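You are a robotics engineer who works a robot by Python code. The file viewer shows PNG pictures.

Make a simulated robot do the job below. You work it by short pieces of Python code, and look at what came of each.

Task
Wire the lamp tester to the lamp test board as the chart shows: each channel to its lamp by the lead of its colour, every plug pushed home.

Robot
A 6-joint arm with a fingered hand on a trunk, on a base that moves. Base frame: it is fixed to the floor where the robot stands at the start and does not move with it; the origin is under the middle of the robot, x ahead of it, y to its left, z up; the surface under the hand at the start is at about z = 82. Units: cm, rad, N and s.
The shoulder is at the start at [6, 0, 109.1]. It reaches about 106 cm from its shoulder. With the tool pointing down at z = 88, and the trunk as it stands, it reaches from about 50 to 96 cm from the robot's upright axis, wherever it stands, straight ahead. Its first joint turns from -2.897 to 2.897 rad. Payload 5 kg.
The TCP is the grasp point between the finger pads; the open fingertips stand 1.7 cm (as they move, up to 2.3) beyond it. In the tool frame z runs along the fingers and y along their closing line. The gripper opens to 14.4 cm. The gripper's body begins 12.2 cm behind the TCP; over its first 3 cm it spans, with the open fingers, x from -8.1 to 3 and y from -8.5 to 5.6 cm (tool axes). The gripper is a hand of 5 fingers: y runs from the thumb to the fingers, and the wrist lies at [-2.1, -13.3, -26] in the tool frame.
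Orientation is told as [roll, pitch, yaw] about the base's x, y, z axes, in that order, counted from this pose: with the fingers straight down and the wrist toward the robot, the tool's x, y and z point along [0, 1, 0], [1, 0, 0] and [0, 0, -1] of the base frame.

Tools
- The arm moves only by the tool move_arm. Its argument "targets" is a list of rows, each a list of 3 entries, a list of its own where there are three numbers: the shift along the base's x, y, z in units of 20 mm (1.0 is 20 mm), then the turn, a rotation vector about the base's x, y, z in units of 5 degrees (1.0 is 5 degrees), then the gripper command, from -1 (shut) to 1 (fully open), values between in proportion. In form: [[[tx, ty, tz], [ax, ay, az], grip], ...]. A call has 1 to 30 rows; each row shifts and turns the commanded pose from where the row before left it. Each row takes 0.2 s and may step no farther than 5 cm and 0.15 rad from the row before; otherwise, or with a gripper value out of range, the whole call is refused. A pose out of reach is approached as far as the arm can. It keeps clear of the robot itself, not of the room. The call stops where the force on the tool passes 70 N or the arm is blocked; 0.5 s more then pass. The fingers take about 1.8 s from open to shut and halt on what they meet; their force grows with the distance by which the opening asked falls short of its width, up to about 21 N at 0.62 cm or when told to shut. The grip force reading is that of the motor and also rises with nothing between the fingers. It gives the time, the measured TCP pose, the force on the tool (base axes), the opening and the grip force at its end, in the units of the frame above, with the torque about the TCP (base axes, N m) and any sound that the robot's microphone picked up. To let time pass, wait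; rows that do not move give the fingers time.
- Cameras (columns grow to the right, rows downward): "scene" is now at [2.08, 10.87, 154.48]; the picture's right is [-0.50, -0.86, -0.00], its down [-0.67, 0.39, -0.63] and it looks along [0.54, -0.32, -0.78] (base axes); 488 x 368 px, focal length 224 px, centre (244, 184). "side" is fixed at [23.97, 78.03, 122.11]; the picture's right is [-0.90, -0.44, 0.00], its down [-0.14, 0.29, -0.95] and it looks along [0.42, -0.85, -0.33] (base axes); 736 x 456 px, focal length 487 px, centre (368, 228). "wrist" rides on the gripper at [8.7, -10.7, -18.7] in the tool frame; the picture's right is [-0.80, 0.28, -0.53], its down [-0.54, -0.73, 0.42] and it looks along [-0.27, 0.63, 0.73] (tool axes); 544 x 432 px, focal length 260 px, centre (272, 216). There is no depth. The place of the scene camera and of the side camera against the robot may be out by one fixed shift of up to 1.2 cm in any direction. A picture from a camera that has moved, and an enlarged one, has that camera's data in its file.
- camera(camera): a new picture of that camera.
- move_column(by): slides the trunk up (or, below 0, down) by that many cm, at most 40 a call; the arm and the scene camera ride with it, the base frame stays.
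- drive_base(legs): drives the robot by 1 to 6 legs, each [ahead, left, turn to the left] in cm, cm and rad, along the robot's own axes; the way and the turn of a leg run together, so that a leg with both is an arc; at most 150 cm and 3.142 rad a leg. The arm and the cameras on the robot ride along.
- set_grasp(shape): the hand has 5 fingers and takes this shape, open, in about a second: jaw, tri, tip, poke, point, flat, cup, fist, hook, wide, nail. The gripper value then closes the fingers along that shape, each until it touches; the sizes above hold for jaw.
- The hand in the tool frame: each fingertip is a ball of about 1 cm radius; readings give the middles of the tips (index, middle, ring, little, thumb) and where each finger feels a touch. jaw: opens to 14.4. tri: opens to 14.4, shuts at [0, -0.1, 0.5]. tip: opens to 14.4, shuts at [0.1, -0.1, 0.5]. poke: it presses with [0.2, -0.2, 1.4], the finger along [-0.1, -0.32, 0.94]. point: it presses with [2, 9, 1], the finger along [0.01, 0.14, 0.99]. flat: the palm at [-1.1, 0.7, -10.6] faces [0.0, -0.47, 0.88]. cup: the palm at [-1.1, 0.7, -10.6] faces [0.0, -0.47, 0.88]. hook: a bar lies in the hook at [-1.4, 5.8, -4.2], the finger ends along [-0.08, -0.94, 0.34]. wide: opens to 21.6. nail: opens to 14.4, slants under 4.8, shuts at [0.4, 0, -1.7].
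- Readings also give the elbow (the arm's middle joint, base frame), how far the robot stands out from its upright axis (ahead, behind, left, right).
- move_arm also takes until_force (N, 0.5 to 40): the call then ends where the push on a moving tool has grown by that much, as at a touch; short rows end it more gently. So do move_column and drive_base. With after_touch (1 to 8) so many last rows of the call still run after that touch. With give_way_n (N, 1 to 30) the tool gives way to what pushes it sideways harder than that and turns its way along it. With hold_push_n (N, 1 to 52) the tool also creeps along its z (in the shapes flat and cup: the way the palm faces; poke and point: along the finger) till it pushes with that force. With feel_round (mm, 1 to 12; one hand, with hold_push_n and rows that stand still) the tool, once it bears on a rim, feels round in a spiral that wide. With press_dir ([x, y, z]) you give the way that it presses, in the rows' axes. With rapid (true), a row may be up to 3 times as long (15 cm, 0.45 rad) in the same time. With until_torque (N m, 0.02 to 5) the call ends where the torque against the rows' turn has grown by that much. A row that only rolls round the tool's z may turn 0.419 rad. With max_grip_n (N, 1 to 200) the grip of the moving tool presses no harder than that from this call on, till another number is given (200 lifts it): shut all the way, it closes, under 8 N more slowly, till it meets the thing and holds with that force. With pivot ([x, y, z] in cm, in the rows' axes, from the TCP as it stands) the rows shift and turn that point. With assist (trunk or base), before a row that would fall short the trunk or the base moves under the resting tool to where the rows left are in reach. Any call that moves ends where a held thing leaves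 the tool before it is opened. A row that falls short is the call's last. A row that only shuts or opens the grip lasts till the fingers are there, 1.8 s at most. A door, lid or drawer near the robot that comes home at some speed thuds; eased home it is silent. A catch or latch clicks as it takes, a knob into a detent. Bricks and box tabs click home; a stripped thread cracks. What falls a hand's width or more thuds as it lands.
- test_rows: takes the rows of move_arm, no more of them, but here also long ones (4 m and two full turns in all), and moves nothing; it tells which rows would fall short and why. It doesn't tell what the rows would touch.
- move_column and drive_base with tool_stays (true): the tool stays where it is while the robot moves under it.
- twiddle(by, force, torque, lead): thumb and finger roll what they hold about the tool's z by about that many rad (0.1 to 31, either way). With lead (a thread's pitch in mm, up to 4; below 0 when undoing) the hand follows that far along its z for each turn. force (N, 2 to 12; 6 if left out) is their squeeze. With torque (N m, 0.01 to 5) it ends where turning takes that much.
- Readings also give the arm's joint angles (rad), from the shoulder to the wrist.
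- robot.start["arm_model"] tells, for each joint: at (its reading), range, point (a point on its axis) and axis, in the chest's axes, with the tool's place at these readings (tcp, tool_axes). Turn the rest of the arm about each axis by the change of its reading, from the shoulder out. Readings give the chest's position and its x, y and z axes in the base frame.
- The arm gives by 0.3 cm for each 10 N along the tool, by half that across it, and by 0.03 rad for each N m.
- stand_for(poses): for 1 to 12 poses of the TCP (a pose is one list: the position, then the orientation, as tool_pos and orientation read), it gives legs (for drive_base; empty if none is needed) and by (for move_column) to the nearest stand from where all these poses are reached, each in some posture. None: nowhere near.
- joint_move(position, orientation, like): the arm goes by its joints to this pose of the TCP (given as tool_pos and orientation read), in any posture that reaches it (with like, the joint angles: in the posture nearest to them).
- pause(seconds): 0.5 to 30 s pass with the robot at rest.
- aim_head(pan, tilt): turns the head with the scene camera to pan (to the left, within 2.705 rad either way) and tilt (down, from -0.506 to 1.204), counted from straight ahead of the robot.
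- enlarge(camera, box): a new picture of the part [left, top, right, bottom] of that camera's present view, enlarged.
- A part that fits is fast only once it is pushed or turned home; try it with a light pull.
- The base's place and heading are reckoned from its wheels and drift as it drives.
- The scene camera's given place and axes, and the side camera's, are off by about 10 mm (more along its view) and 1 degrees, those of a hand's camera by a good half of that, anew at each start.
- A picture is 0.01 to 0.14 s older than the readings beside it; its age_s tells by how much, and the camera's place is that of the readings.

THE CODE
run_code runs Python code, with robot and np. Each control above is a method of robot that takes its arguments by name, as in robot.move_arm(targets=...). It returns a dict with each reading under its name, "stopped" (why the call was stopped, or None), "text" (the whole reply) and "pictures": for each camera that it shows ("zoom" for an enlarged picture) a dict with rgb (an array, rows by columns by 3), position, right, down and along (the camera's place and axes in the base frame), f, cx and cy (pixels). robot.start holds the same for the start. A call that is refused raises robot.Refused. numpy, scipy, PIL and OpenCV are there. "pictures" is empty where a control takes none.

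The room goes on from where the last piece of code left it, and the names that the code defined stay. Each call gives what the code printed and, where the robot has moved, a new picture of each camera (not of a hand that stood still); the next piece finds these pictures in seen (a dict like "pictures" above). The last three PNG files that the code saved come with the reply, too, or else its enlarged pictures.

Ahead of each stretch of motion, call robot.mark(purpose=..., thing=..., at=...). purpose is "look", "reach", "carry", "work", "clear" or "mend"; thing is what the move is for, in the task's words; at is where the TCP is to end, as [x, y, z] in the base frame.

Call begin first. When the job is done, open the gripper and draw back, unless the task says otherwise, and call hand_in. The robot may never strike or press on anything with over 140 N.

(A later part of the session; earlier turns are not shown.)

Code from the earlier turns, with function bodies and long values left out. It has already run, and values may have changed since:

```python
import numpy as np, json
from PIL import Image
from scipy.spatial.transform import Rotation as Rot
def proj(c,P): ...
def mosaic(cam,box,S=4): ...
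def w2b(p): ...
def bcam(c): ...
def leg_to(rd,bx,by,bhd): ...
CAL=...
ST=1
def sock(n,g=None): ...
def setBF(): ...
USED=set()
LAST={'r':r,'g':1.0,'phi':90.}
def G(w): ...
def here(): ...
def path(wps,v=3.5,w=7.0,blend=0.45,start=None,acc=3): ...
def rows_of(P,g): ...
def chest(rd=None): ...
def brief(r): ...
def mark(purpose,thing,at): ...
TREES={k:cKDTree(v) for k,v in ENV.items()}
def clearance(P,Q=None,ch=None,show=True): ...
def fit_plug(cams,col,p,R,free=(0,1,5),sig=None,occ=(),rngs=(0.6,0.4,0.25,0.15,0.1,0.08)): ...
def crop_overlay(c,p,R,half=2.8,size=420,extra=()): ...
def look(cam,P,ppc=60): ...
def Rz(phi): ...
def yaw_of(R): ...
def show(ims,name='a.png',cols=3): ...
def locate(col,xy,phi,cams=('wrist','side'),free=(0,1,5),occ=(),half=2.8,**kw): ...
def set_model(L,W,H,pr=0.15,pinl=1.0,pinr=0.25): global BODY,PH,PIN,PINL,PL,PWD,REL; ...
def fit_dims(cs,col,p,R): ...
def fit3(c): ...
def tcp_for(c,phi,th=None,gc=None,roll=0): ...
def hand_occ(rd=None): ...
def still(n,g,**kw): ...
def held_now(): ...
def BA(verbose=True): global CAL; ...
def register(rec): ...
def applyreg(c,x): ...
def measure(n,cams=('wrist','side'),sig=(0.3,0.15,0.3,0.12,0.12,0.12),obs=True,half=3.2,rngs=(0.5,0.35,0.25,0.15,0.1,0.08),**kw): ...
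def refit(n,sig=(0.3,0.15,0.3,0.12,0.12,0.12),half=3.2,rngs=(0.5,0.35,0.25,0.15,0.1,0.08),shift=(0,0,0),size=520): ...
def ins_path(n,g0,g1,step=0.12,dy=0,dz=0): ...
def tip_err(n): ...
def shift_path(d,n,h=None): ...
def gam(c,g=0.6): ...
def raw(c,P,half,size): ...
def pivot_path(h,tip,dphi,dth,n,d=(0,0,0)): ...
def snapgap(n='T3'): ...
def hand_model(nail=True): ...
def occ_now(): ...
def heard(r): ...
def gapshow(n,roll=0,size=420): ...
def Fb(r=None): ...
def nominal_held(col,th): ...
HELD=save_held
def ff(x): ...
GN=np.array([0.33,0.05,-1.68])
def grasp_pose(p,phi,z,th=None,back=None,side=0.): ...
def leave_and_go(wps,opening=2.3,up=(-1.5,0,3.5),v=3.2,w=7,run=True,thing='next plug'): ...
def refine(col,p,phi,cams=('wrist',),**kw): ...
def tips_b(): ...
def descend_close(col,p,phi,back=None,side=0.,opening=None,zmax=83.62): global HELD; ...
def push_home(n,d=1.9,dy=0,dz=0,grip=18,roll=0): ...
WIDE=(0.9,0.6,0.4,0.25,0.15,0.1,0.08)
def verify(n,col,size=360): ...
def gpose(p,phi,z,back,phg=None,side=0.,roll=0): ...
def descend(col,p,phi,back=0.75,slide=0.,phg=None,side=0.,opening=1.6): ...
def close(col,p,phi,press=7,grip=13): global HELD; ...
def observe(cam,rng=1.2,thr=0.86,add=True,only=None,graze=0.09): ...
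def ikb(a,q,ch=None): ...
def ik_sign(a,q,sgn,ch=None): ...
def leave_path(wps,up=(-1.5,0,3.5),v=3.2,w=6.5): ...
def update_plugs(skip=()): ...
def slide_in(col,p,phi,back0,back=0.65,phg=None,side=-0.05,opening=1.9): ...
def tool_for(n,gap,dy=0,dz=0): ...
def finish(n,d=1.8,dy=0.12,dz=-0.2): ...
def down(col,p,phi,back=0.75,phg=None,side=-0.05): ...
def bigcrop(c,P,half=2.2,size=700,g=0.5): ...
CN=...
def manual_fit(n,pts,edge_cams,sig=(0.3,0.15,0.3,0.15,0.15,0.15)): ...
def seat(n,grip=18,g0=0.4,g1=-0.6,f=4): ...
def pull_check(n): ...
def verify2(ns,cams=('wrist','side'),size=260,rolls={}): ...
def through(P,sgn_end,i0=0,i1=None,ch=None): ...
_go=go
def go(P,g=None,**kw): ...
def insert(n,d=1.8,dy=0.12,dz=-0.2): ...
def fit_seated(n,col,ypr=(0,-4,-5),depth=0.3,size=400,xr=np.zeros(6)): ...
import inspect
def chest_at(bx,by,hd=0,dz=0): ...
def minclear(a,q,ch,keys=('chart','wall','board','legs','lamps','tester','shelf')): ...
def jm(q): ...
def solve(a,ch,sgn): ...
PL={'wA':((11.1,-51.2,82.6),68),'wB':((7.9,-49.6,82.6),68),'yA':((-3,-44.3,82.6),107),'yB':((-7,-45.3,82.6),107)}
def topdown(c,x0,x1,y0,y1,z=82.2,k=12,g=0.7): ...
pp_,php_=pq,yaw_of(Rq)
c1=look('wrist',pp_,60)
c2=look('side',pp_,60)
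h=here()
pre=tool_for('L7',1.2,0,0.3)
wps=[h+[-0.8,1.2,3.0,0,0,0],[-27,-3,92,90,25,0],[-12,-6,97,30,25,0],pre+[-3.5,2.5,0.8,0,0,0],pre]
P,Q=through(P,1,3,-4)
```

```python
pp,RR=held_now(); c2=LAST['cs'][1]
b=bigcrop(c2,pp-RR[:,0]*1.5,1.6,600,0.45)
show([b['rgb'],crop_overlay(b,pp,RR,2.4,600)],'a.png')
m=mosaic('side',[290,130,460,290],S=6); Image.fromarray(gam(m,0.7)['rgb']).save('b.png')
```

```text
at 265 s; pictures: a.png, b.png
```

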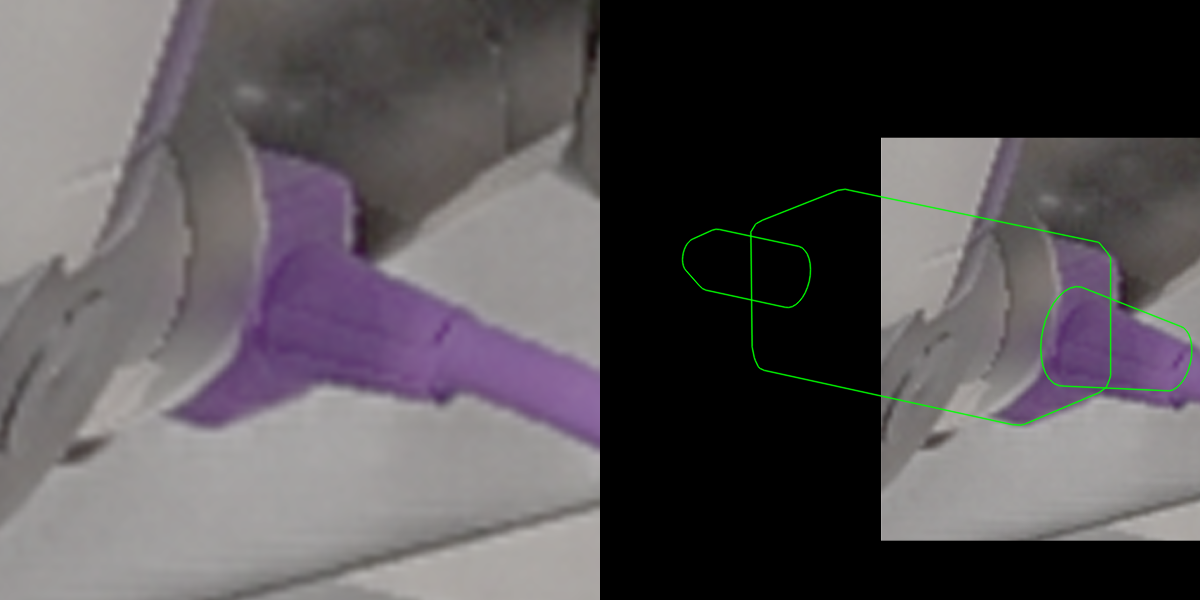

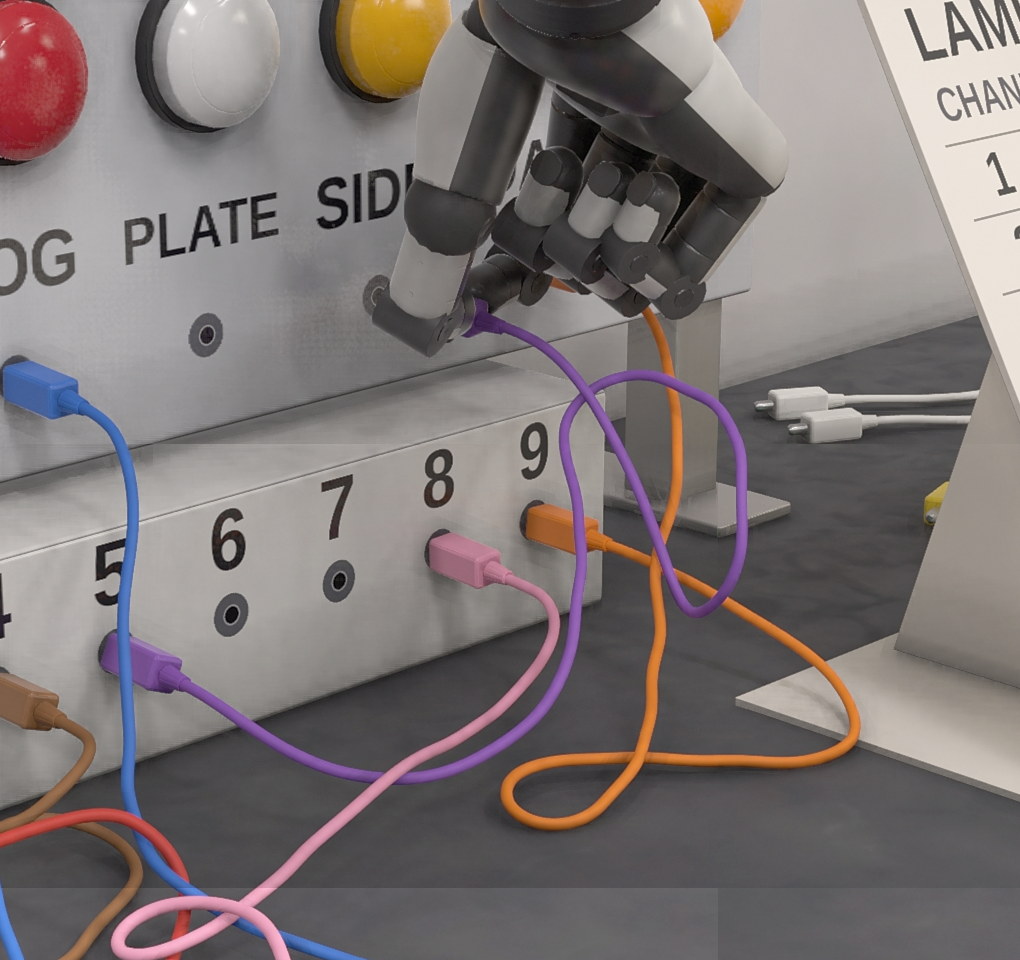

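```python
print(CN)
for k,v in CN.items(): print(k,proj(b,RR@np.array(v)+pp))
print(proj(b,RR@np.array([-2.4,0,0])+pp),proj(b,RR@np.array([-2.5,0,0])+pp))
```

```text
{'tfr': (1.32, -0.58, 0.56), 'tfl': (1.32, 0.58, 0.56), 'bfl': (1.32, 0.58, -0.56), 'bfr': (1.32, -0.58, -0.56), 'trr': (-1.32, -0.58, 0.56), 'trl': (-1.32, 0.58, 0.56), 'brl': (-1.32, 0.58, -0.56), 'brr': (-1.32, -0.58, -0.56), 'rel': (-2.35, 0, 0), 'tip': (2.35, 0, 0)}
tfr [-60.453  84.25 ]
tfl [-189.092  135.18 ]
bfl [-187.095  334.709]
bfr [-58.97 282.42]
trr [335.837 167.343]
trl [208.668 219.609]
brl [209.118 421.426]
brr [335.784 367.77 ]
rel [430.035 327.86 ]
tip [-275.48   176.702]
[437.718 329.507] [453.097 332.801]
at 265 s; pictures: none, as the robot has not moved
```

```python
manual_fit('L7',[(b,{'rel':(450,358),'trr':(343,180),'brl':(212,420)})],[LAST['cs'][0]])
```

```text
tip - socket [-1.552  0.517  0.313] ypr [12.071 -6.306 -5.97 ] pc [ 0.669  0.155 -1.046]
at 265 s; pictures: a.png
```

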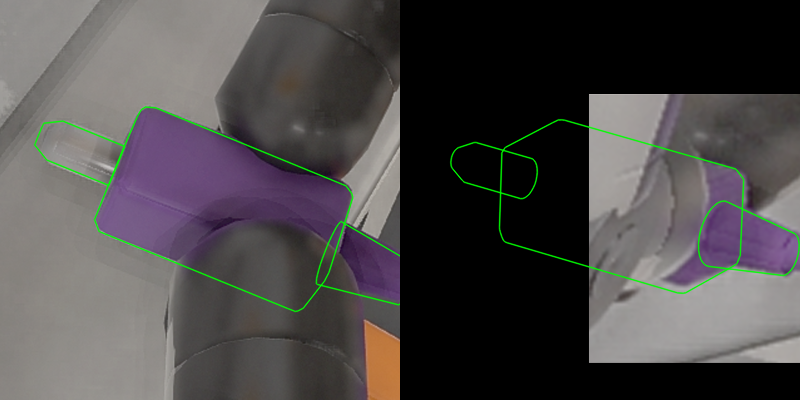

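```python
def relax(dth):
    """keep the pin tip, but let the hand stay tilted dth degrees more than the plug's axis asks"""
    tip=HELD['pc']+HELD['Rc'][:,0]*2.35
    Rc=Rot.from_euler('y',0,degrees=True).as_matrix()@HELD['Rc']; t0=tool_for('L5',0)[4]
    for s in(1,-1):
        HELD['Rc']=Rot.from_euler('y',s*dth,degrees=True).as_matrix()@Rc
        if (tool_for('L5',0)[4]-t0)*dth>0: break
    HELD['pc']=tip-HELD['Rc'][:,0]*2.35
a=tool_for('L7',-1.0); print(a); o=clearance(np.array([a]))
relax(3.5)
a=tool_for('L7',-1.0); print(a); o=clearance(np.array([a]))
```

```text
[  3.354 -17.041  93.899   0.027  18.732   0.   ]
clear: [(0.2, 'palm', 'lamps', 0), (0.8, 'indextip', 'board', 0), (0.8, 'thumbtip', 'board', 0), (1.0, 'thumb', 'board', 0), (1.1, 'index', 'board', 0), (1.1, 'thumb', 'lamps', 0), (1.6, 'index', 'lamps', 0), (2.2, 'palm', 'board', 0), (2.3, 'index', 'plugs', 0)]
[  3.433 -17.041  93.74    0.027  22.232   0.   ]
clear: [(0.7, 'palm', 'lamps', 0), (0.8, 'thumbtip', 'board', 0), (0.9, 'indextip', 'board', 0), (1.1, 'thumb', 'board', 0), (1.2, 'index', 'board', 0), (1.6, 'thumb', 'lamps', 0), (2.1, 'index', 'lamps', 0), (2.1, 'index', 'plugs', 0), (2.7, 'palm', 'board', 0)]
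at 265 s; pictures: none, as the robot has not moved
```

```python
relax(1.0)
s=insert('L7',dy=0.2,dz=-0.1); print(s,USED)
```

```text
t 268.2 stopped: stopped in row 13: the force on the tool changed by as much as was asked; the commanded pose now lies on the row's line, as far along as the tool got | pose [  2.624 -17.136  93.619   0.149  23.319   0.115] | F [-1.383 -0.589  0.6  ] w 0.85 gf 17.8 | q [0.44, 0.667, 0.0, 1.44, -1.026, 0.665, 1.73]
tip by arm [ 0.166 -0.092 -0.073] [0.51, 1.38, -1.6] [0.21, -1.43, -1.78] [[0.31, 0.73, -1.44], None, None, None, [0.06, -0.6, -1.4]]
not pushing
False {'T5', 'T9', 'T1', 'T8', 'L2', 'T4', 'L8', 'T3', 'L5'}
at 268 s; pictures: scene, wrist, side, a.png
```

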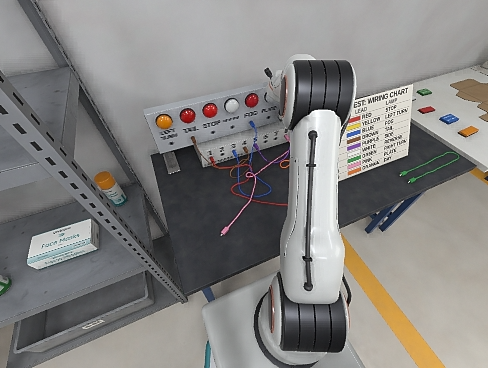

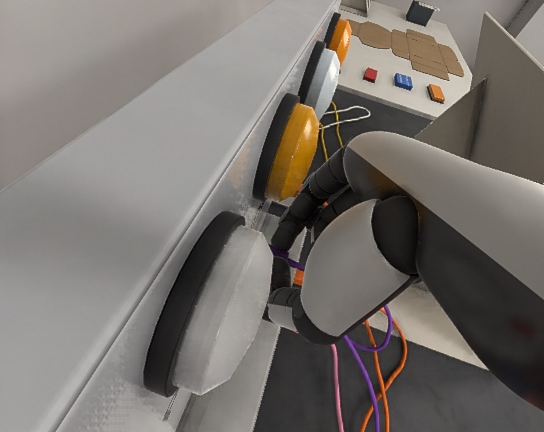

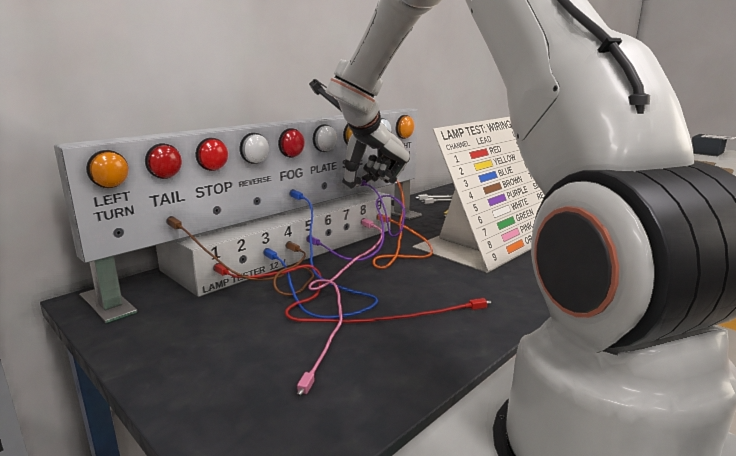

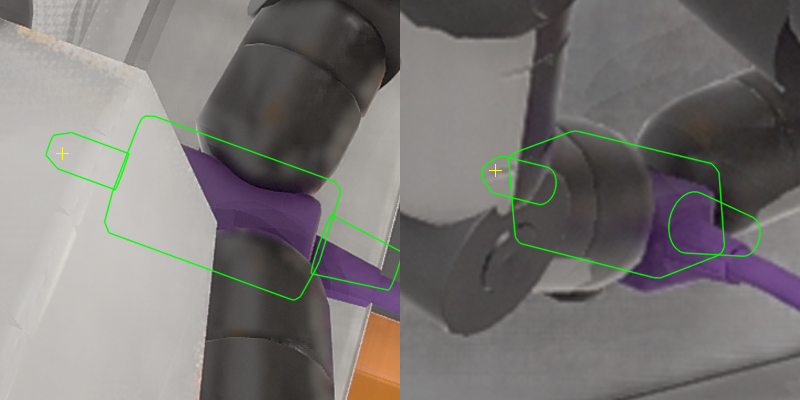

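```python
pp,RR=held_now(); cw,cs_=LAST['cs']
bw=bigcrop(cw,pp-RR[:,0]*1.0,2.0,700,0.45); bs=bigcrop(cs_,pp-RR[:,0]*1.3,2.0,700,0.45)
show([bw['rgb'],bs['rgb']])
for k,v in CN.items(): print(k,proj(bw,RR@np.array(v)+pp),proj(bs,RR@np.array(v)+pp)+[700,0])
```

```text
tfr [13.476 83.408] [795.912 152.3  ]
tfl [-54.015 257.836] [652.361 205.707]
bfl [-75.217 337.162] [668.145 389.984]
bfr [ -9.887 167.652] [811.019 335.591]
trr [450.686 242.015] [1116.87   229.935]
trl [395.747 421.913] [973.172 284.714]
brl [355.591 494.708] [987.895 471.601]
brr [409.39  320.151] [1130.912  415.808]
rel [573.178 431.291] [1180.231  382.367]
tip [-199.456  149.864] [609.824 240.6  ]
at 268 s; pictures: a.png
```

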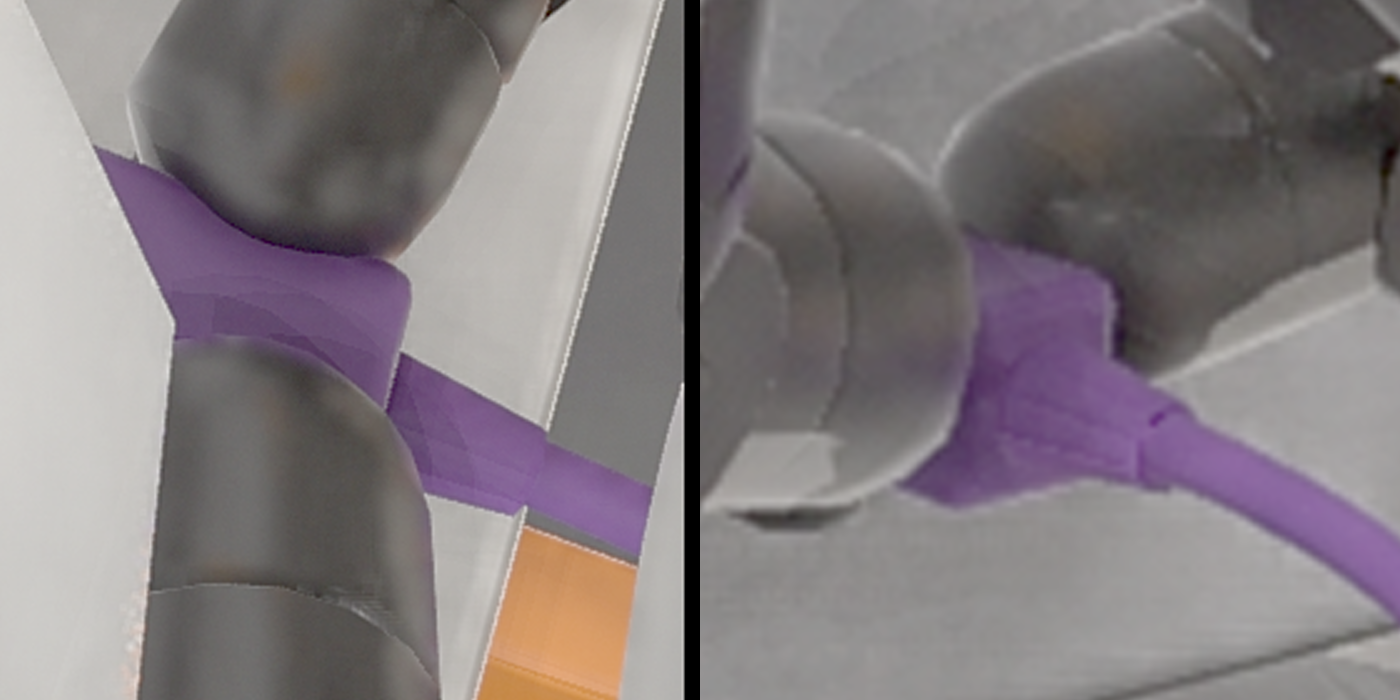

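```python
manual_fit('L7',[(bw,{'trr':(402,274),'rel':(535,472)}),(bs,{'trr':(403,280),'brl':(258,498),'rel':(468,447)})],[cw])
```

```text
Traceback (most recent call last):
  File "code131", line 1, in <module>
    manual_fit('L7',[(bw,{'trr':(402,274),'rel':(535,472)}),(bs,{'trr':(403,280),'brl':(258,498),'rel':(468,447)})],[cw])
    ~~~~~~~~~~^^^^^^^^^^^^^^^^^^^^^^^^^^^^^^^^^^^^^^^^^^^^^^^^^^^^^^^^^^^^^^^^^^^^^^^^^^^^^^^^^^^^^^^^^^^^^^^^^^^^^^^^^^^
  File "code79", line 12, in manual_fit
    s=least_squares(f,np.zeros(6),loss='soft_l1'); pp,RR=po(s.x); p,R=pose_b(); HELD['pc']=R.T@(pp-p); HELD['Rc']=R.T@RR
  File "code79", line 7, in f
    p,R=po(x); r=[((proj(c,S@R.T+p)-U)*N).sum(1)/ppc*w/0.04 for c,(S,N,U,ppc,w) in E]
                                                                  ^^^^^^^^^^^^^
ValueError: not enough values to unpack (expected 5, got 0)
at 268 s; pictures: none, as the robot has not moved
```

```python
manual_fit('L7',[(bw,{'trr':(402,274),'rel':(535,472)}),(bs,{'trr':(403,280),'brl':(258,498),'rel':(468,447)})],[])
pp,RR=held_now()
for k,v in CN.items(): print(k,proj(bw,RR@np.array(v)+pp),proj(bs,RR@np.array(v)+pp))
print(Fb())
```

```text
tip - socket [0.218 0.262 0.14 ] ypr [ 4.055 -7.389 -1.663] pc [ 0.772 -0.039 -1.109]
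tfr [ -3.113 110.596] [ 63.397 152.02 ]
tfl [-56.642 284.43 ] [-72.095 192.601]
bfl [-107.077  368.505] [-85.427 375.228]
bfr [-54.053 198.771] [ 49.583 333.496]
trr [426.254 272.531] [402.96  280.951]
trl [387.456 449.441] [268.136 323.047]
brl [320.215 526.01 ] [253.139 507.594]
brr [359.586 353.496] [387.489 464.325]
rel [537.29  461.014] [462.968 446.041]
tip [-225.326  176.667] [-140.734  213.433]
[-1.383 -0.589  0.6  ]
at 268 s; pictures: a.png
```

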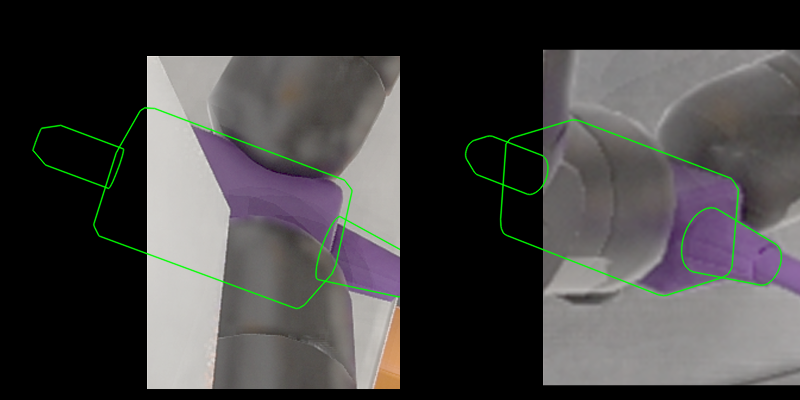

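```python
s=finish('L7',1.8,0.2,0.05); print(s,USED); show(gapshow('L7',size=340))
```

```text
t 270.1 stopped: None | pose [  3.986 -17.063  93.979  -0.195  23.319   0.286] | F [-14.674  -2.262   2.3  ] w 0.79 gf 18.5 | q [0.428, 0.698, 0.0, 1.381, -1.011, 0.698, 1.702]
['heard: snap'] [0.5, 1.54, -1.6] [-0.07, -1.36, -1.89] [[0.2, 0.74, -1.39], None, None, None, [-0.25, -0.59, -1.52]]
t 271.1 stopped: None | pose [  3.679 -17.001  93.859   0.206  23.491   0.057] | F [ 0.172 -3.223  1.4  ] w 0.78 gf 17.8 | q [0.431, 0.686, 0.0, 1.403, -1.018, 0.682, 1.714]
t 271.7 stopped: None | pose [  3.586 -16.949  93.839   0.321  23.434   0.057] | F [ 4.533 -2.972  0.5  ] w 0.78 gf 18.1 | q [0.431, 0.681, 0.0, 1.41, -1.019, 0.681, 1.714]
pull [ 4.533 -2.972  0.5  ] [] [0.5, 1.54, -1.6] [0.23, -1.34, -1.78]
True {'T5', 'T9', 'T1', 'T8', 'L2', 'T4', 'L7', 'L8', 'T3', 'L5'}
at 272 s; pictures: scene, wrist, side, a.png
```

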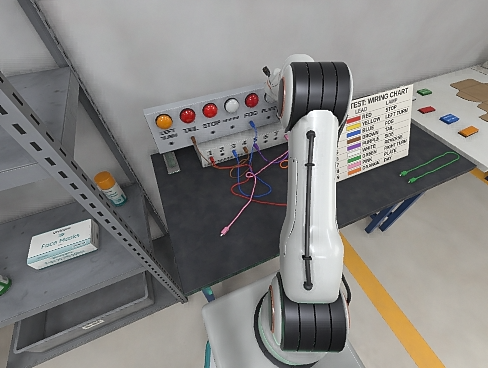

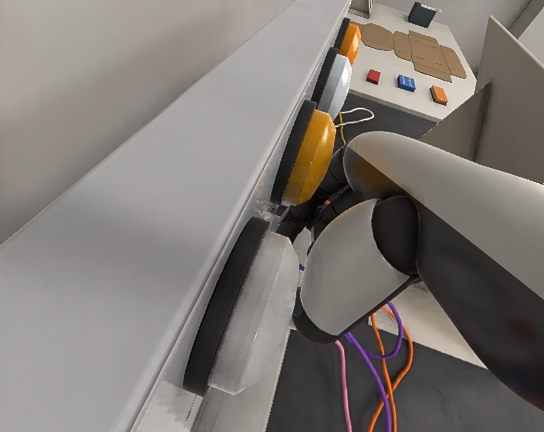

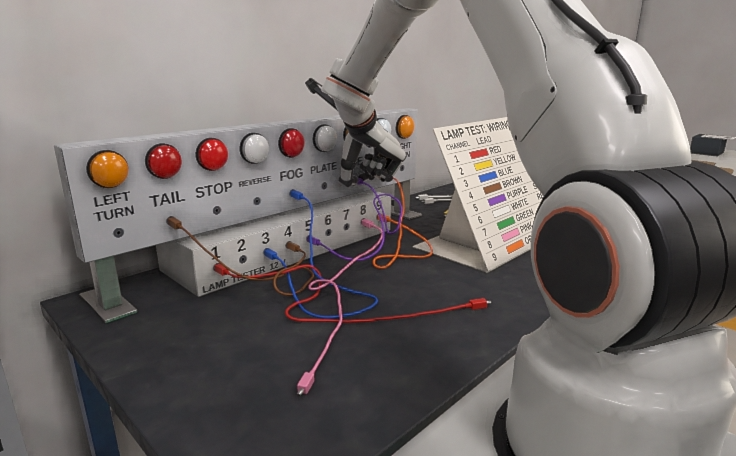

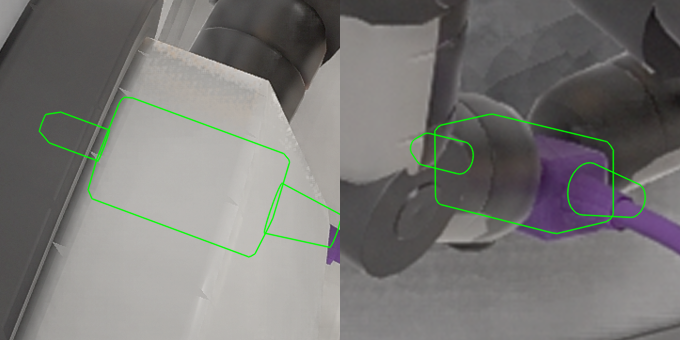

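```python
def allsol(a,ch):
    out=[]; cp,cR=ch; d=cR.T@(a[:3]-cp)
    for q5 in(-2.4,-1.3,-0.3,1.2):
        for q6 in(-2,-0.8,0.8,2):
            for q7 in(-1.5,1.2,2.6):
                qq,e=ikb(a,np.array([np.arctan2(d[1],d[0]-6),0.6,0,1.6,q5,q6,q7]),ch)
                if e<0.3 and not any(np.abs(qq-o).max()<0.05 for o in out): out.append(qq)
    return out
TH=26; ROLL=0
for by in(-24,):
    ch=chest_at(-72.6,by)
    for pos in((-36,-10),):
        for ph in range(-150,271,30):
            a=gpose(np.r_[pos,82.6],ph,83.3,0.8); S=allsol(a,ch)
            print(by,pos,ph,[(q.round(2)[[0,3,4,5,6]].tolist(),minclear(a,q,ch)[0]) for q in S])
```

```text
-24 (-36, -10) -150 [([-0.18, 1.95, -2.21, -1.5, 1.51], -0.2), ([-0.18, 1.95, 0.06, 1.5, -2.51], -0.2)]
-24 (-36, -10) -120 [([-0.37, 1.86, -2.39, -1.64, 1.39], 6.3), ([-0.37, 1.86, -0.23, 1.64, -2.74], 6.3)]
-24 (-36, -10) -90 [([-0.57, 1.88, -2.61, -1.67, 1.21], 10.0), ([-0.56, 1.88, -0.48, 1.67, -2.94], 10.0)]
-24 (-36, -10) -60 []
-24 (-36, -10) -30 []
-24 (-36, -10) 0 [([-1.03, 2.5, 2.62, -1.13, 0.63], 8.2)]
-24 (-36, -10) 30 []
-24 (-36, -10) 60 []
-24 (-36, -10) 90 []
-24 (-36, -10) 120 []
-24 (-36, -10) 150 [([0.13, 2.39, -1.77, -1.04, 1.46], 1.6), ([0.13, 2.39, 0.82, 1.04, -2.24], 1.6)]
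-24 (-36, -10) 180 [([-0.01, 2.14, -2.03, -1.28, 1.53], -1.6), ([-0.01, 2.14, 0.39, 1.28, -2.33], -1.6)]
-24 (-36, -10) 210 [([-0.18, 1.95, -2.21, -1.5, 1.51], -0.2), ([-0.18, 1.95, 0.06, 1.5, -2.51], -0.2)]
-24 (-36, -10) 240 [([-0.37, 1.86, -2.39, -1.64, 1.39], 6.3), ([-0.37, 1.86, -0.23, 1.64, -2.74], 6.3)]
-24 (-36, -10) 270 [([-0.57, 1.88, -2.61, -1.67, 1.21], 10.0), ([-0.56, 1.88, -0.48, 1.67, -2.94], 10.0)]
at 272 s; pictures: none, as the robot has not moved
```

```python
ims=[]
for nm in('wA','wB'):
    p,ph=PL[nm]; c=look('side',np.array(p),60); ims.append(crop_overlay(gam(c,0.8),np.array(p),Rz(ph),3.5,420))
show(ims)
ROLL=0
for nm in('wA','wB'):
    p,ph=PL[nm]; print(nm)
    for by in(-25,-35,-60,-80):
        row=[]
        for th in(16,22,28):
            for sk in(0,12):
                ch=chest_at(-69,by,0,9); TH=th; a=gpose(p,ph,83.3,0.8,ph+sk); q=solve(a,ch,-1)
                row.append((th,sk,None if q is None else minclear(a,q,ch,('chart',))[0]))
        print('  ',by,row)
TH=26
print(TREES['chart'].data.min(0),TREES['chart'].data.max(0),TREES['wall'].data.min(0))
```

```text
wA
   -25 [(16, 0, 1.2), (16, 12, 1.3), (22, 0, -0.0), (22, 12, 0.2), (28, 0, -1.5), (28, 12, -0.9)]
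   -35 [(16, 0, 1.8), (16, 12, 2.1), (22, 0, 0.7), (22, 12, 1.1), (28, 0, -0.6), (28, 12, 0.0)]
   -60 [(16, 0, 2.1), (16, 12, 2.9), (22, 0, 1.1), (22, 12, 2.0), (28, 0, 0.1), (28, 12, 1.1)]
   -80 [(16, 0, 1.7), (16, 12, 2.3), (22, 0, 0.7), (22, 12, 1.6), (28, 0, -0.3), (28, 12, 1.4)]
wB
   -25 [(16, 0, -0.6), (16, 12, -0.1), (22, 0, -1.9), (22, 12, -1.0), (28, 0, -3.2), (28, 12, -1.9)]
   -35 [(16, 0, -0.2), (16, 12, 0.3), (22, 0, -1.4), (22, 12, -0.6), (28, 0, -2.8), (28, 12, -1.4)]
   -60 [(16, 0, 0.1), (16, 12, 0.7), (22, 0, -1.1), (22, 12, -0.1), (28, 0, -2.3), (28, 12, -0.9)]
   -80 [(16, 0, -0.5), (16, 12, 0.3), (22, 0, -1.5), (22, 12, -0.5), (28, 0, -2.7), (28, 12, -1.1)]
[-30.2 -61.9  82. ] [-11.  -20.1 108.3] [  19. -120.   82.]
at 272 s; pictures: a.png
```

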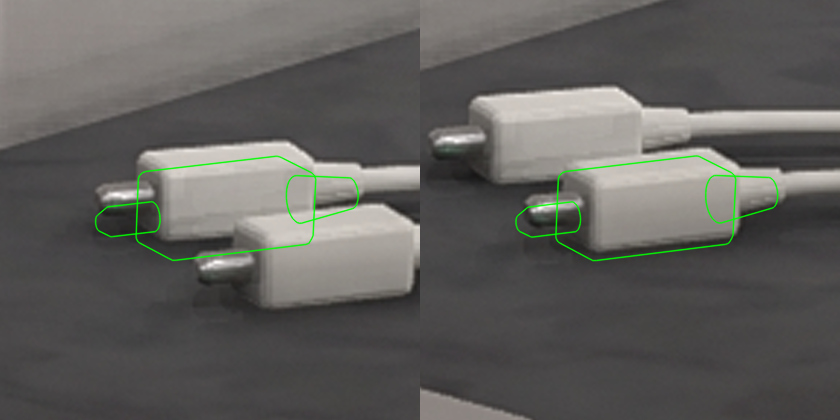

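```python
TH=25; ROLL=0
pgB=np.array([-41.6,-52.3,82.6]); pgA=np.array([-37.4,-51.7,82.6]); phg_=90
print(CAL['stand'], LAST['r']['robot x, y, heading'])
x,y,hd=LAST['r']['robot x, y, heading']; rb=w2b([x,y,0]); print(rb)
M=np.array([-71.0,-25.0])
dM=M-rb[:2]; print(dM, leg_to(LAST['r'],M[0],M[1],0.3))
hovM=gpose(pgB,phg_,89,2.0); hov=hovM-np.r_[dM,0,0,0,0]; print(hov)
P=leave_path([[-8,-10,99,8,24,0],[-27,-5,96,50,25,0],hov],up=(-1.5,0.2,3.0),v=3.4,w=5.6)
P,Q=through(P,-1,5,None)
# what the drive sweeps
cp,cR=chest()
for t in np.linspace(0,1,6):
    d=np.r_[dM*t,0]; print(minclear(P[-1]+np.r_[d,0,0,0],Q[-1],(cp+d,cR)),end=' ')
chM=chest_at(*M)
for n in('T7','T6','T2','L9','L4'):
    HS=HELD; a=np.r_[tcp_for(sock(n)+[-2.1,0,0.65],0,26,GN),0,26,0]; q=solve(a,chM,1); print(n,None if q is None else (q.round(2),minclear(a,q,chM,('chart',))))
```

```text
[array([76.692, -0.233, -0.001, -0.327]), array([76.129, -1.076,  0.001, -0.336])] [15.72, 43.55, -0.333]
[-71.741  22.227  -0.001]
[  0.741 -47.227] [0.5508289221568913, -47.22925795474951, 0.002428305028421396]
[-42.391  -6.662  87.338  90.     25.      0.   ]
rows 24 max dq 0.13 max turn 0.117 tilt 13.0 25.0 roll -9.0 0.0 q end [ 1.335  0.351  0.     2.163 -1.931 -1.263  1.709]
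clear: [(-0.2, 'indextip', 'plugs', 1), (0.3, 'thumbtip', 'plugs', 0), (0.5, 'indextip', 'board', 2), (0.5, 'thumbtip', 'board', 2), (0.6, 'palm', 'lamps', 2), (0.8, 'thumb', 'board', 2), (0.9, 'index', 'board', 2), (1.1, 'curled', 'plugs', 0), (1.5, 'thumb', 'lamps', 4)]
joint margin 0.1 joint 4
(12.0, 'palm', 'chart') (8.9, 'index', 'chart') (8.4, 'index', 'chart') (8.3, 'index', 'chart') (8.2, 'index', 'chart') (8.0, 'index', 'chart') T7 (array([-0.51,  0.67,  0.  ,  1.69, -1.28,  1.2 ,  2.53]), (8.5, 'curled', 'chart'))
T6 (array([-0.59,  0.73,  0.  ,  1.59, -1.26,  1.29,  2.49]), (12.7, 'index', 'chart'))
T2 (array([-0.83,  1.13,  0.  ,  0.84, -1.28,  1.78,  2.19]), (27.2, 'upper', 'chart'))
L9 (array([-0.07,  0.48,  0.  ,  1.76, -1.28,  0.95,  2.25]), (4.0, 'wrist', 'chart'))
L4 (array([-0.71,  0.98,  0.  ,  0.91, -1.31,  1.77,  2.06]), (25.5, 'palm', 'chart'))
at 272 s; pictures: none, as the robot has not moved
```

```python
mark('reach','green lead plug',hovM)
r=go(P,G(1.9))
if not r['stopped']:
    leg=leg_to(LAST['r'],M[0],M[1],0.3)
    r=robot.drive_base(legs=[[leg[0],leg[1],0.0]]); LAST['r']=r; brief(r); print(r['robot x, y, heading'])
    CAL['stand'].append(CAL['stand'][ST].copy()); ST+=1; setBF()
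    for k in('scene','wrist'): observe(k,rng=2.2,add=False)
```

```text
t 280.0 stopped: None | pose [-42.529  -6.481  87.329  89.531  24.981   0.057] | F [0.029 0.222 0.8  ] w 1.86 gf 0.0 | q [1.337, 0.347, 0.0, 2.171, -1.927, -1.255, 1.707]
t 282.9 stopped: None | pose [-41.619 -53.486  87.249  89.473  24.981  -0.057] | F [-0.646  0.94   0.2  ] w 1.86 gf 0.0 | q [1.337, 0.346, 0.0, 2.173, -1.927, -1.255, 1.707]
[0.46, -0.8, -0.334]
scene sees ['T2', 'T6', 'T7', 'L1', 'L3', 'L4', 'L6', 'L9']
wrist sees []
at 283 s; pictures: scene, wrist, side, 968_zoom.png, 969_zoom.png, 971_zoom.png
```

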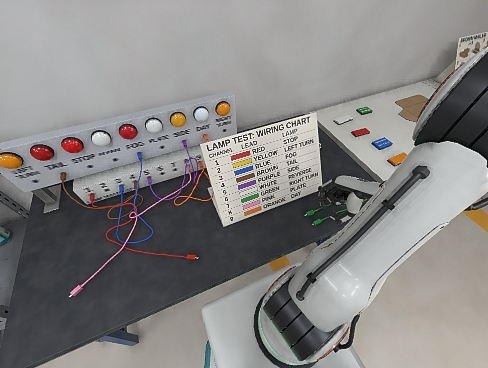

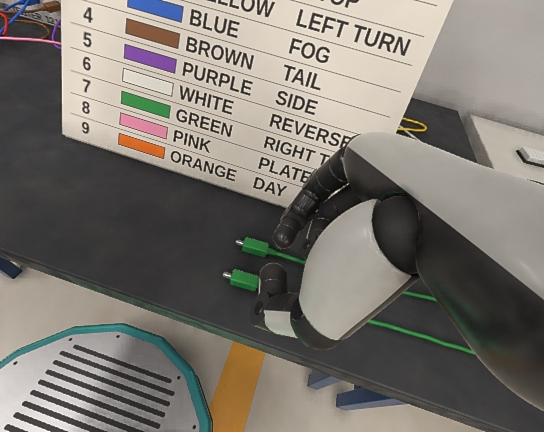

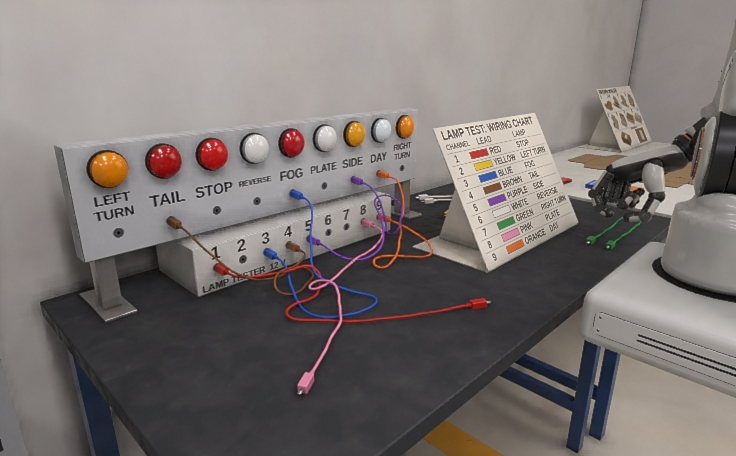

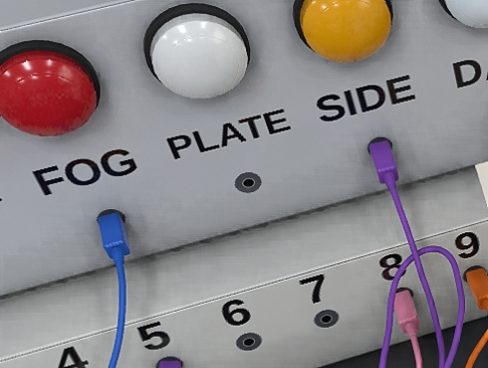

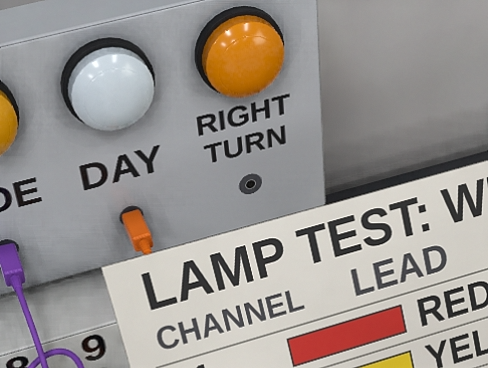

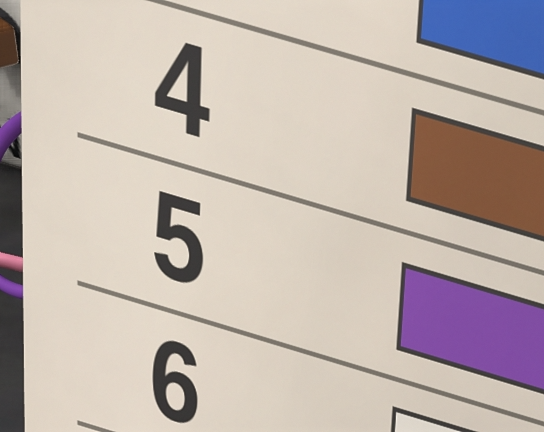

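```python
observe('scene',rng=2.2); BA(); print(here(), w2b([*LAST['r']['robot x, y, heading'][:2],0]))
pgB,phgB,i1=locate('green',pgB[:2],90,cams=('wrist',),rngs=WIDE,occ=occ_now())
pgA,phgA,i2=locate('green',pgA[:2],90,cams=('wrist',),rngs=WIDE,occ=occ_now())
show(i1+i2); print((pgA-pgB)@Rz(phgB))
```

```text
scene sees ['T2', 'T6', 'T7', 'L1', 'L3', 'L4', 'L6', 'L9']
wrist [-0.167  0.739 -0.432  0.006  0.007 -0.007]
scene [-0.647  0.72   1.257  0.016  0.001  0.014]
side [-0.657  0.244 -0.613 -0.001 -0.008  0.001]
geo [ 5.198  8.597  5.002 -0.003  8.705 86.4  ]
stand [[76.622 -0.206 -0.001 -0.326]
 [76.141 -1.025  0.002 -0.335]
 [76.257 -1.315 -0.    -0.336]]
('wrist', 7, 0.05, [0.076, 0.043, 0.084, -0.0, -0.001, 0.001])
('scene', 8, 0.02, [0.0, -0.0, 0.008, 0.0, -0.0, -0.0])
[-41.782 -53.33   87.25   89.511  24.981  -0.057] [-71.717 -24.539   0.   ]
fit green n [40] inl 0.93 moved [0.193 0.445 0.082]
  -> [-42.045 -52.107  82.6  ] 94.7
fit green n [64] inl 0.94 moved [0.582 0.521 0.036]
  -> [-37.921 -51.118  82.6  ] 92.0
[ 0.649 -4.191  0.   ]
at 283 s; pictures: a.png
```

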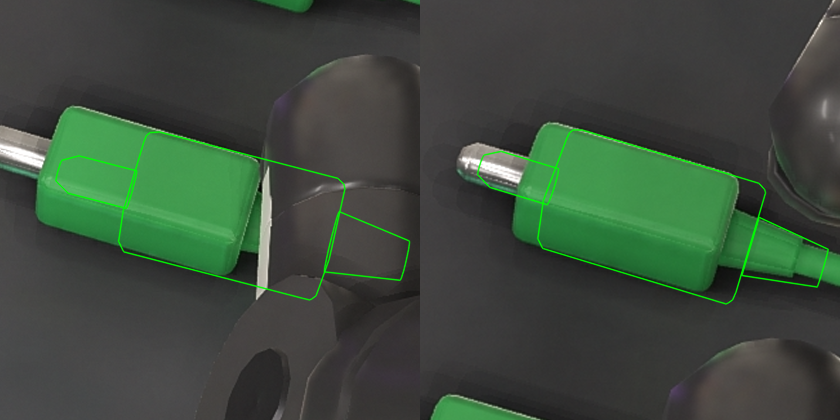

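```python
pgB,phgB,i1=locate('green',(pgB+Rz(phgB)@[1.15,0,0])[:2],phgB,cams=('wrist',),occ=occ_now())
pgA,phgA,i2=locate('green',(pgA+Rz(phgA)@[0.35,0,0])[:2],phgA,cams=('wrist',),occ=occ_now())
show(i1+i2); print((pgA-pgB)@Rz(phgB))
```

```text
fit green n [89] inl 0.96 moved [ 0.021 -0.027 -0.043]
  -> [-42.114 -50.938  82.6  ] 92.3
fit green n [89] inl 0.98 moved [0.027 0.001 0.001]
  -> [-37.936 -50.741  82.6  ] 92.1
[ 0.032 -4.183  0.   ]
at 283 s; pictures: a.png
```

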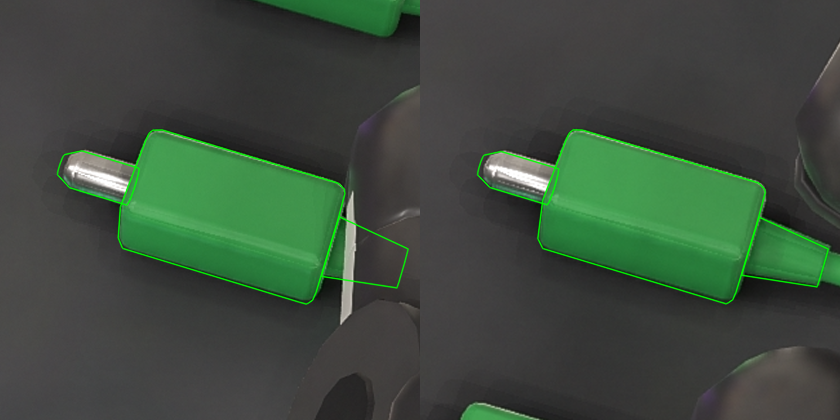

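```python
TH=27
hov=gpose(pgB,phgB,84.6,2.3); mark('reach','green lead plug',gpose(pgB,phgB,83.42,0.8))
r=go(path([hov],v=2.0,w=3,acc=2))
ok=slide_in('green',pgB,phgB,2.25,0.8); print(ok)
pgB,phgB,ims=refine('green',pgB,phgB); show(ims)
t=tips_b(); d=((np.array(pgB)-t.mean(0))@Rz(phgB))[:2]; print(d)
if ok and 0.55<d[0]<0.95 and abs(d[1])<0.35: print(close('green',pgB,phgB))
```

```text
t 284.1 stopped: None | pose [-42.215 -52.698  83.04   92.262  27.33   -0.   ] | F [ 0.448 -0.373  0.5  ] w 1.86 gf 0.1 | q [1.333, 0.478, 0.0, 2.135, -1.932, -1.239, 1.627]
t 285.6 stopped: None | pose [-42.131 -51.333  81.77   92.09   26.528  -0.172] | F [-0.963 -1.184  1.3  ] w 1.87 gf 0.1 | q [1.323, 0.478, 0.0, 2.182, -1.911, -1.189, 1.56]
tips z [83.449 83.477] behind centre [ 0.854 -0.094] touch [[-0.25, 4.61, -2.61], None, None, None, None]
True
fit green n [68] inl 0.97 moved [-0.162  0.145  0.007]
  -> [-42.252 -51.106  82.6  ] 92.6
[0.692 0.046]
t 288.1 stopped: None | pose [-42.054 -51.402  81.54   91.975  26.643  -0.401] | F [-0.392 -1.302  6.3  ] w 0.92 gf 13.0 | q [1.326, 0.489, 0.0, 2.178, -1.906, -1.187, 1.55]
tips z [83.101 83.389] [0.35, 1.4, -1.56] [0.3, -1.56, -1.93] touch [[0.34, 0.65, -1.46], None, None, None, [0.27, -0.64, -1.8]]
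fit green n [70] inl 0.93 moved [ 0.12  -0.09  -0.098  0.012]
pc [ 0.864 -0.091 -0.776] ypr in hand [ 1.341 -0.333 -5.213] grip behind centre 0.92
True
at 288 s; pictures: scene, wrist, side, a.png
```

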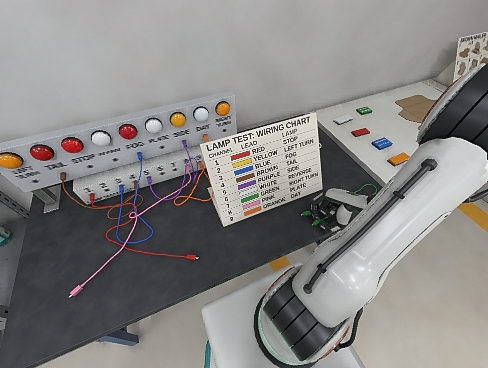

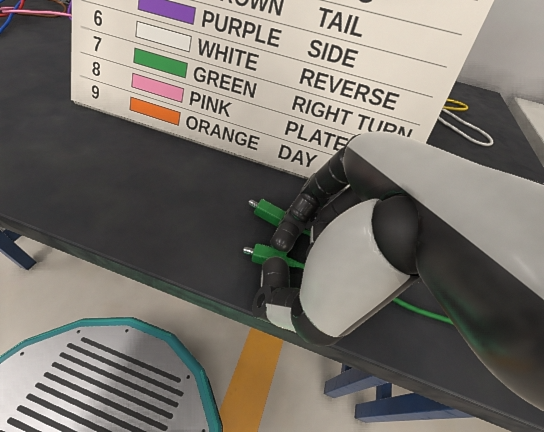

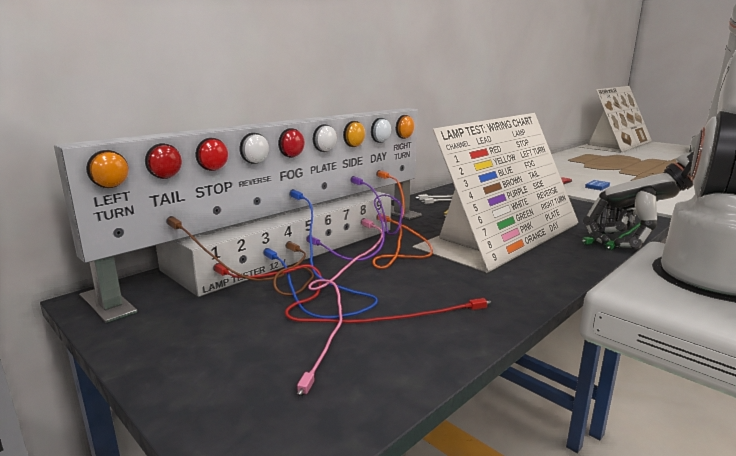

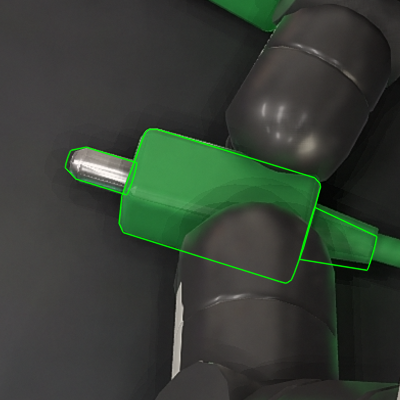

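```python
h=here()
wps=[h+[0.3,0.5,4,0,0,0],[-36,-44,108,75,27,0],[-32,-22,117,45,27,0],[-35,18,115,25,27,0]]
P=path(wps,v=4.5,w=5.6)
P,Q=through(P,1,3,-2)
print(np.c_[P,Q[:,[0,1,3,4,5,6]]][::2].round(2))
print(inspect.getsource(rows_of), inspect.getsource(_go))
t=robot.test_rows(targets=rows_of(P,-1)[:30]); print(t['text'][:600])
show([np.zeros((10,10,3),np.uint8)])
```

```text
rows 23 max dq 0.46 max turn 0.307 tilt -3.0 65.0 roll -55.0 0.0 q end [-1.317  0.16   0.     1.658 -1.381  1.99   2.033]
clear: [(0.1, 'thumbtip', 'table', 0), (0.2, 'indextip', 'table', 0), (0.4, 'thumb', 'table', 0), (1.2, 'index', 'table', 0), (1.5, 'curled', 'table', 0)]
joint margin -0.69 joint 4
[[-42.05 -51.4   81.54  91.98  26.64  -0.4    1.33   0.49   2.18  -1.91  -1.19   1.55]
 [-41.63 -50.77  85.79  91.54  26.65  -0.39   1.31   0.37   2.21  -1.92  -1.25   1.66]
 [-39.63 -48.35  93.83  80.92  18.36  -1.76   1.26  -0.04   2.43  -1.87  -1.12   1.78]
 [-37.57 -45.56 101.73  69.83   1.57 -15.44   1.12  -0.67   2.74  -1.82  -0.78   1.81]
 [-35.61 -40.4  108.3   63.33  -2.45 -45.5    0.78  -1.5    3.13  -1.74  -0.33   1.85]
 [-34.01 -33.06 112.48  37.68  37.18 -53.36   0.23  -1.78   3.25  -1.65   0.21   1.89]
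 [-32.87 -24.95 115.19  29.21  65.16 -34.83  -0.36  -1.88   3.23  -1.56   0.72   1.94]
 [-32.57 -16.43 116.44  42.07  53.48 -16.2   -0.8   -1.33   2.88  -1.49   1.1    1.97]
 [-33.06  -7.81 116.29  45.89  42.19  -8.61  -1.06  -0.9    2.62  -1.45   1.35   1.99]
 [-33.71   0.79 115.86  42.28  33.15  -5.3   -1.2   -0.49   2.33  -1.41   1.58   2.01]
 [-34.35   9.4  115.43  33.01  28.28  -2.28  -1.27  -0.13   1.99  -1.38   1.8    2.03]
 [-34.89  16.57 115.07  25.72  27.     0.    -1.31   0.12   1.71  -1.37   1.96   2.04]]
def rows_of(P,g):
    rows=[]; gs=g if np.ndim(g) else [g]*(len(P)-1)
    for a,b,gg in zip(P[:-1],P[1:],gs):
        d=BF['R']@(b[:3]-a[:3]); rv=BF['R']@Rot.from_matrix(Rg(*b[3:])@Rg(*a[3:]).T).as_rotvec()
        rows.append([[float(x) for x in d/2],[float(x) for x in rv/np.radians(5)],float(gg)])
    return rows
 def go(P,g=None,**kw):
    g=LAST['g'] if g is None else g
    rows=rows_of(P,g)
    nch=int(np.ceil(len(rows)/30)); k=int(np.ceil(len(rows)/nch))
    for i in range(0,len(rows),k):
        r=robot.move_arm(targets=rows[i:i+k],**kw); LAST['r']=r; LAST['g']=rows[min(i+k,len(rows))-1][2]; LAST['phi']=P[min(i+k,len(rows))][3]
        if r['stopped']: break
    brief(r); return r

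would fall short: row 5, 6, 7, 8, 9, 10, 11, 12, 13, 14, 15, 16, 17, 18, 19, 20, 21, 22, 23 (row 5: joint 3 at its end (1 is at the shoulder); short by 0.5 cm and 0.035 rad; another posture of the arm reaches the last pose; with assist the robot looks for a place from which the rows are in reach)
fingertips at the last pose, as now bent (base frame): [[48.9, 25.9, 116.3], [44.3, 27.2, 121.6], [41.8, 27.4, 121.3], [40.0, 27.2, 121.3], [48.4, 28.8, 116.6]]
at 288 s; pictures: scene, wrist, side, a.png
```

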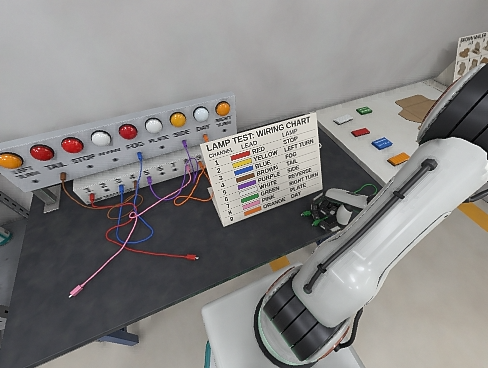

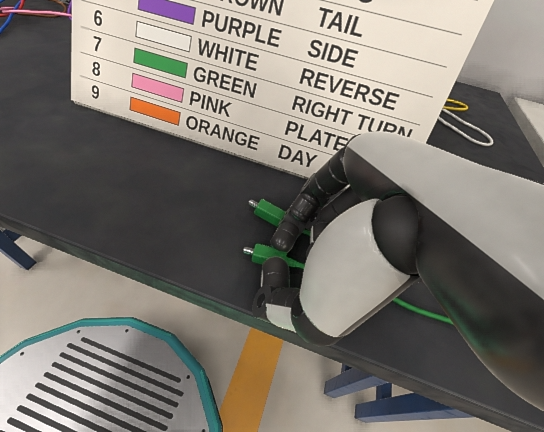

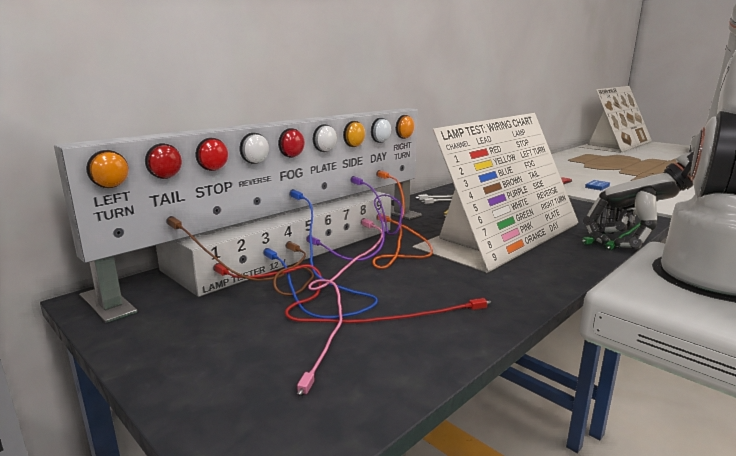

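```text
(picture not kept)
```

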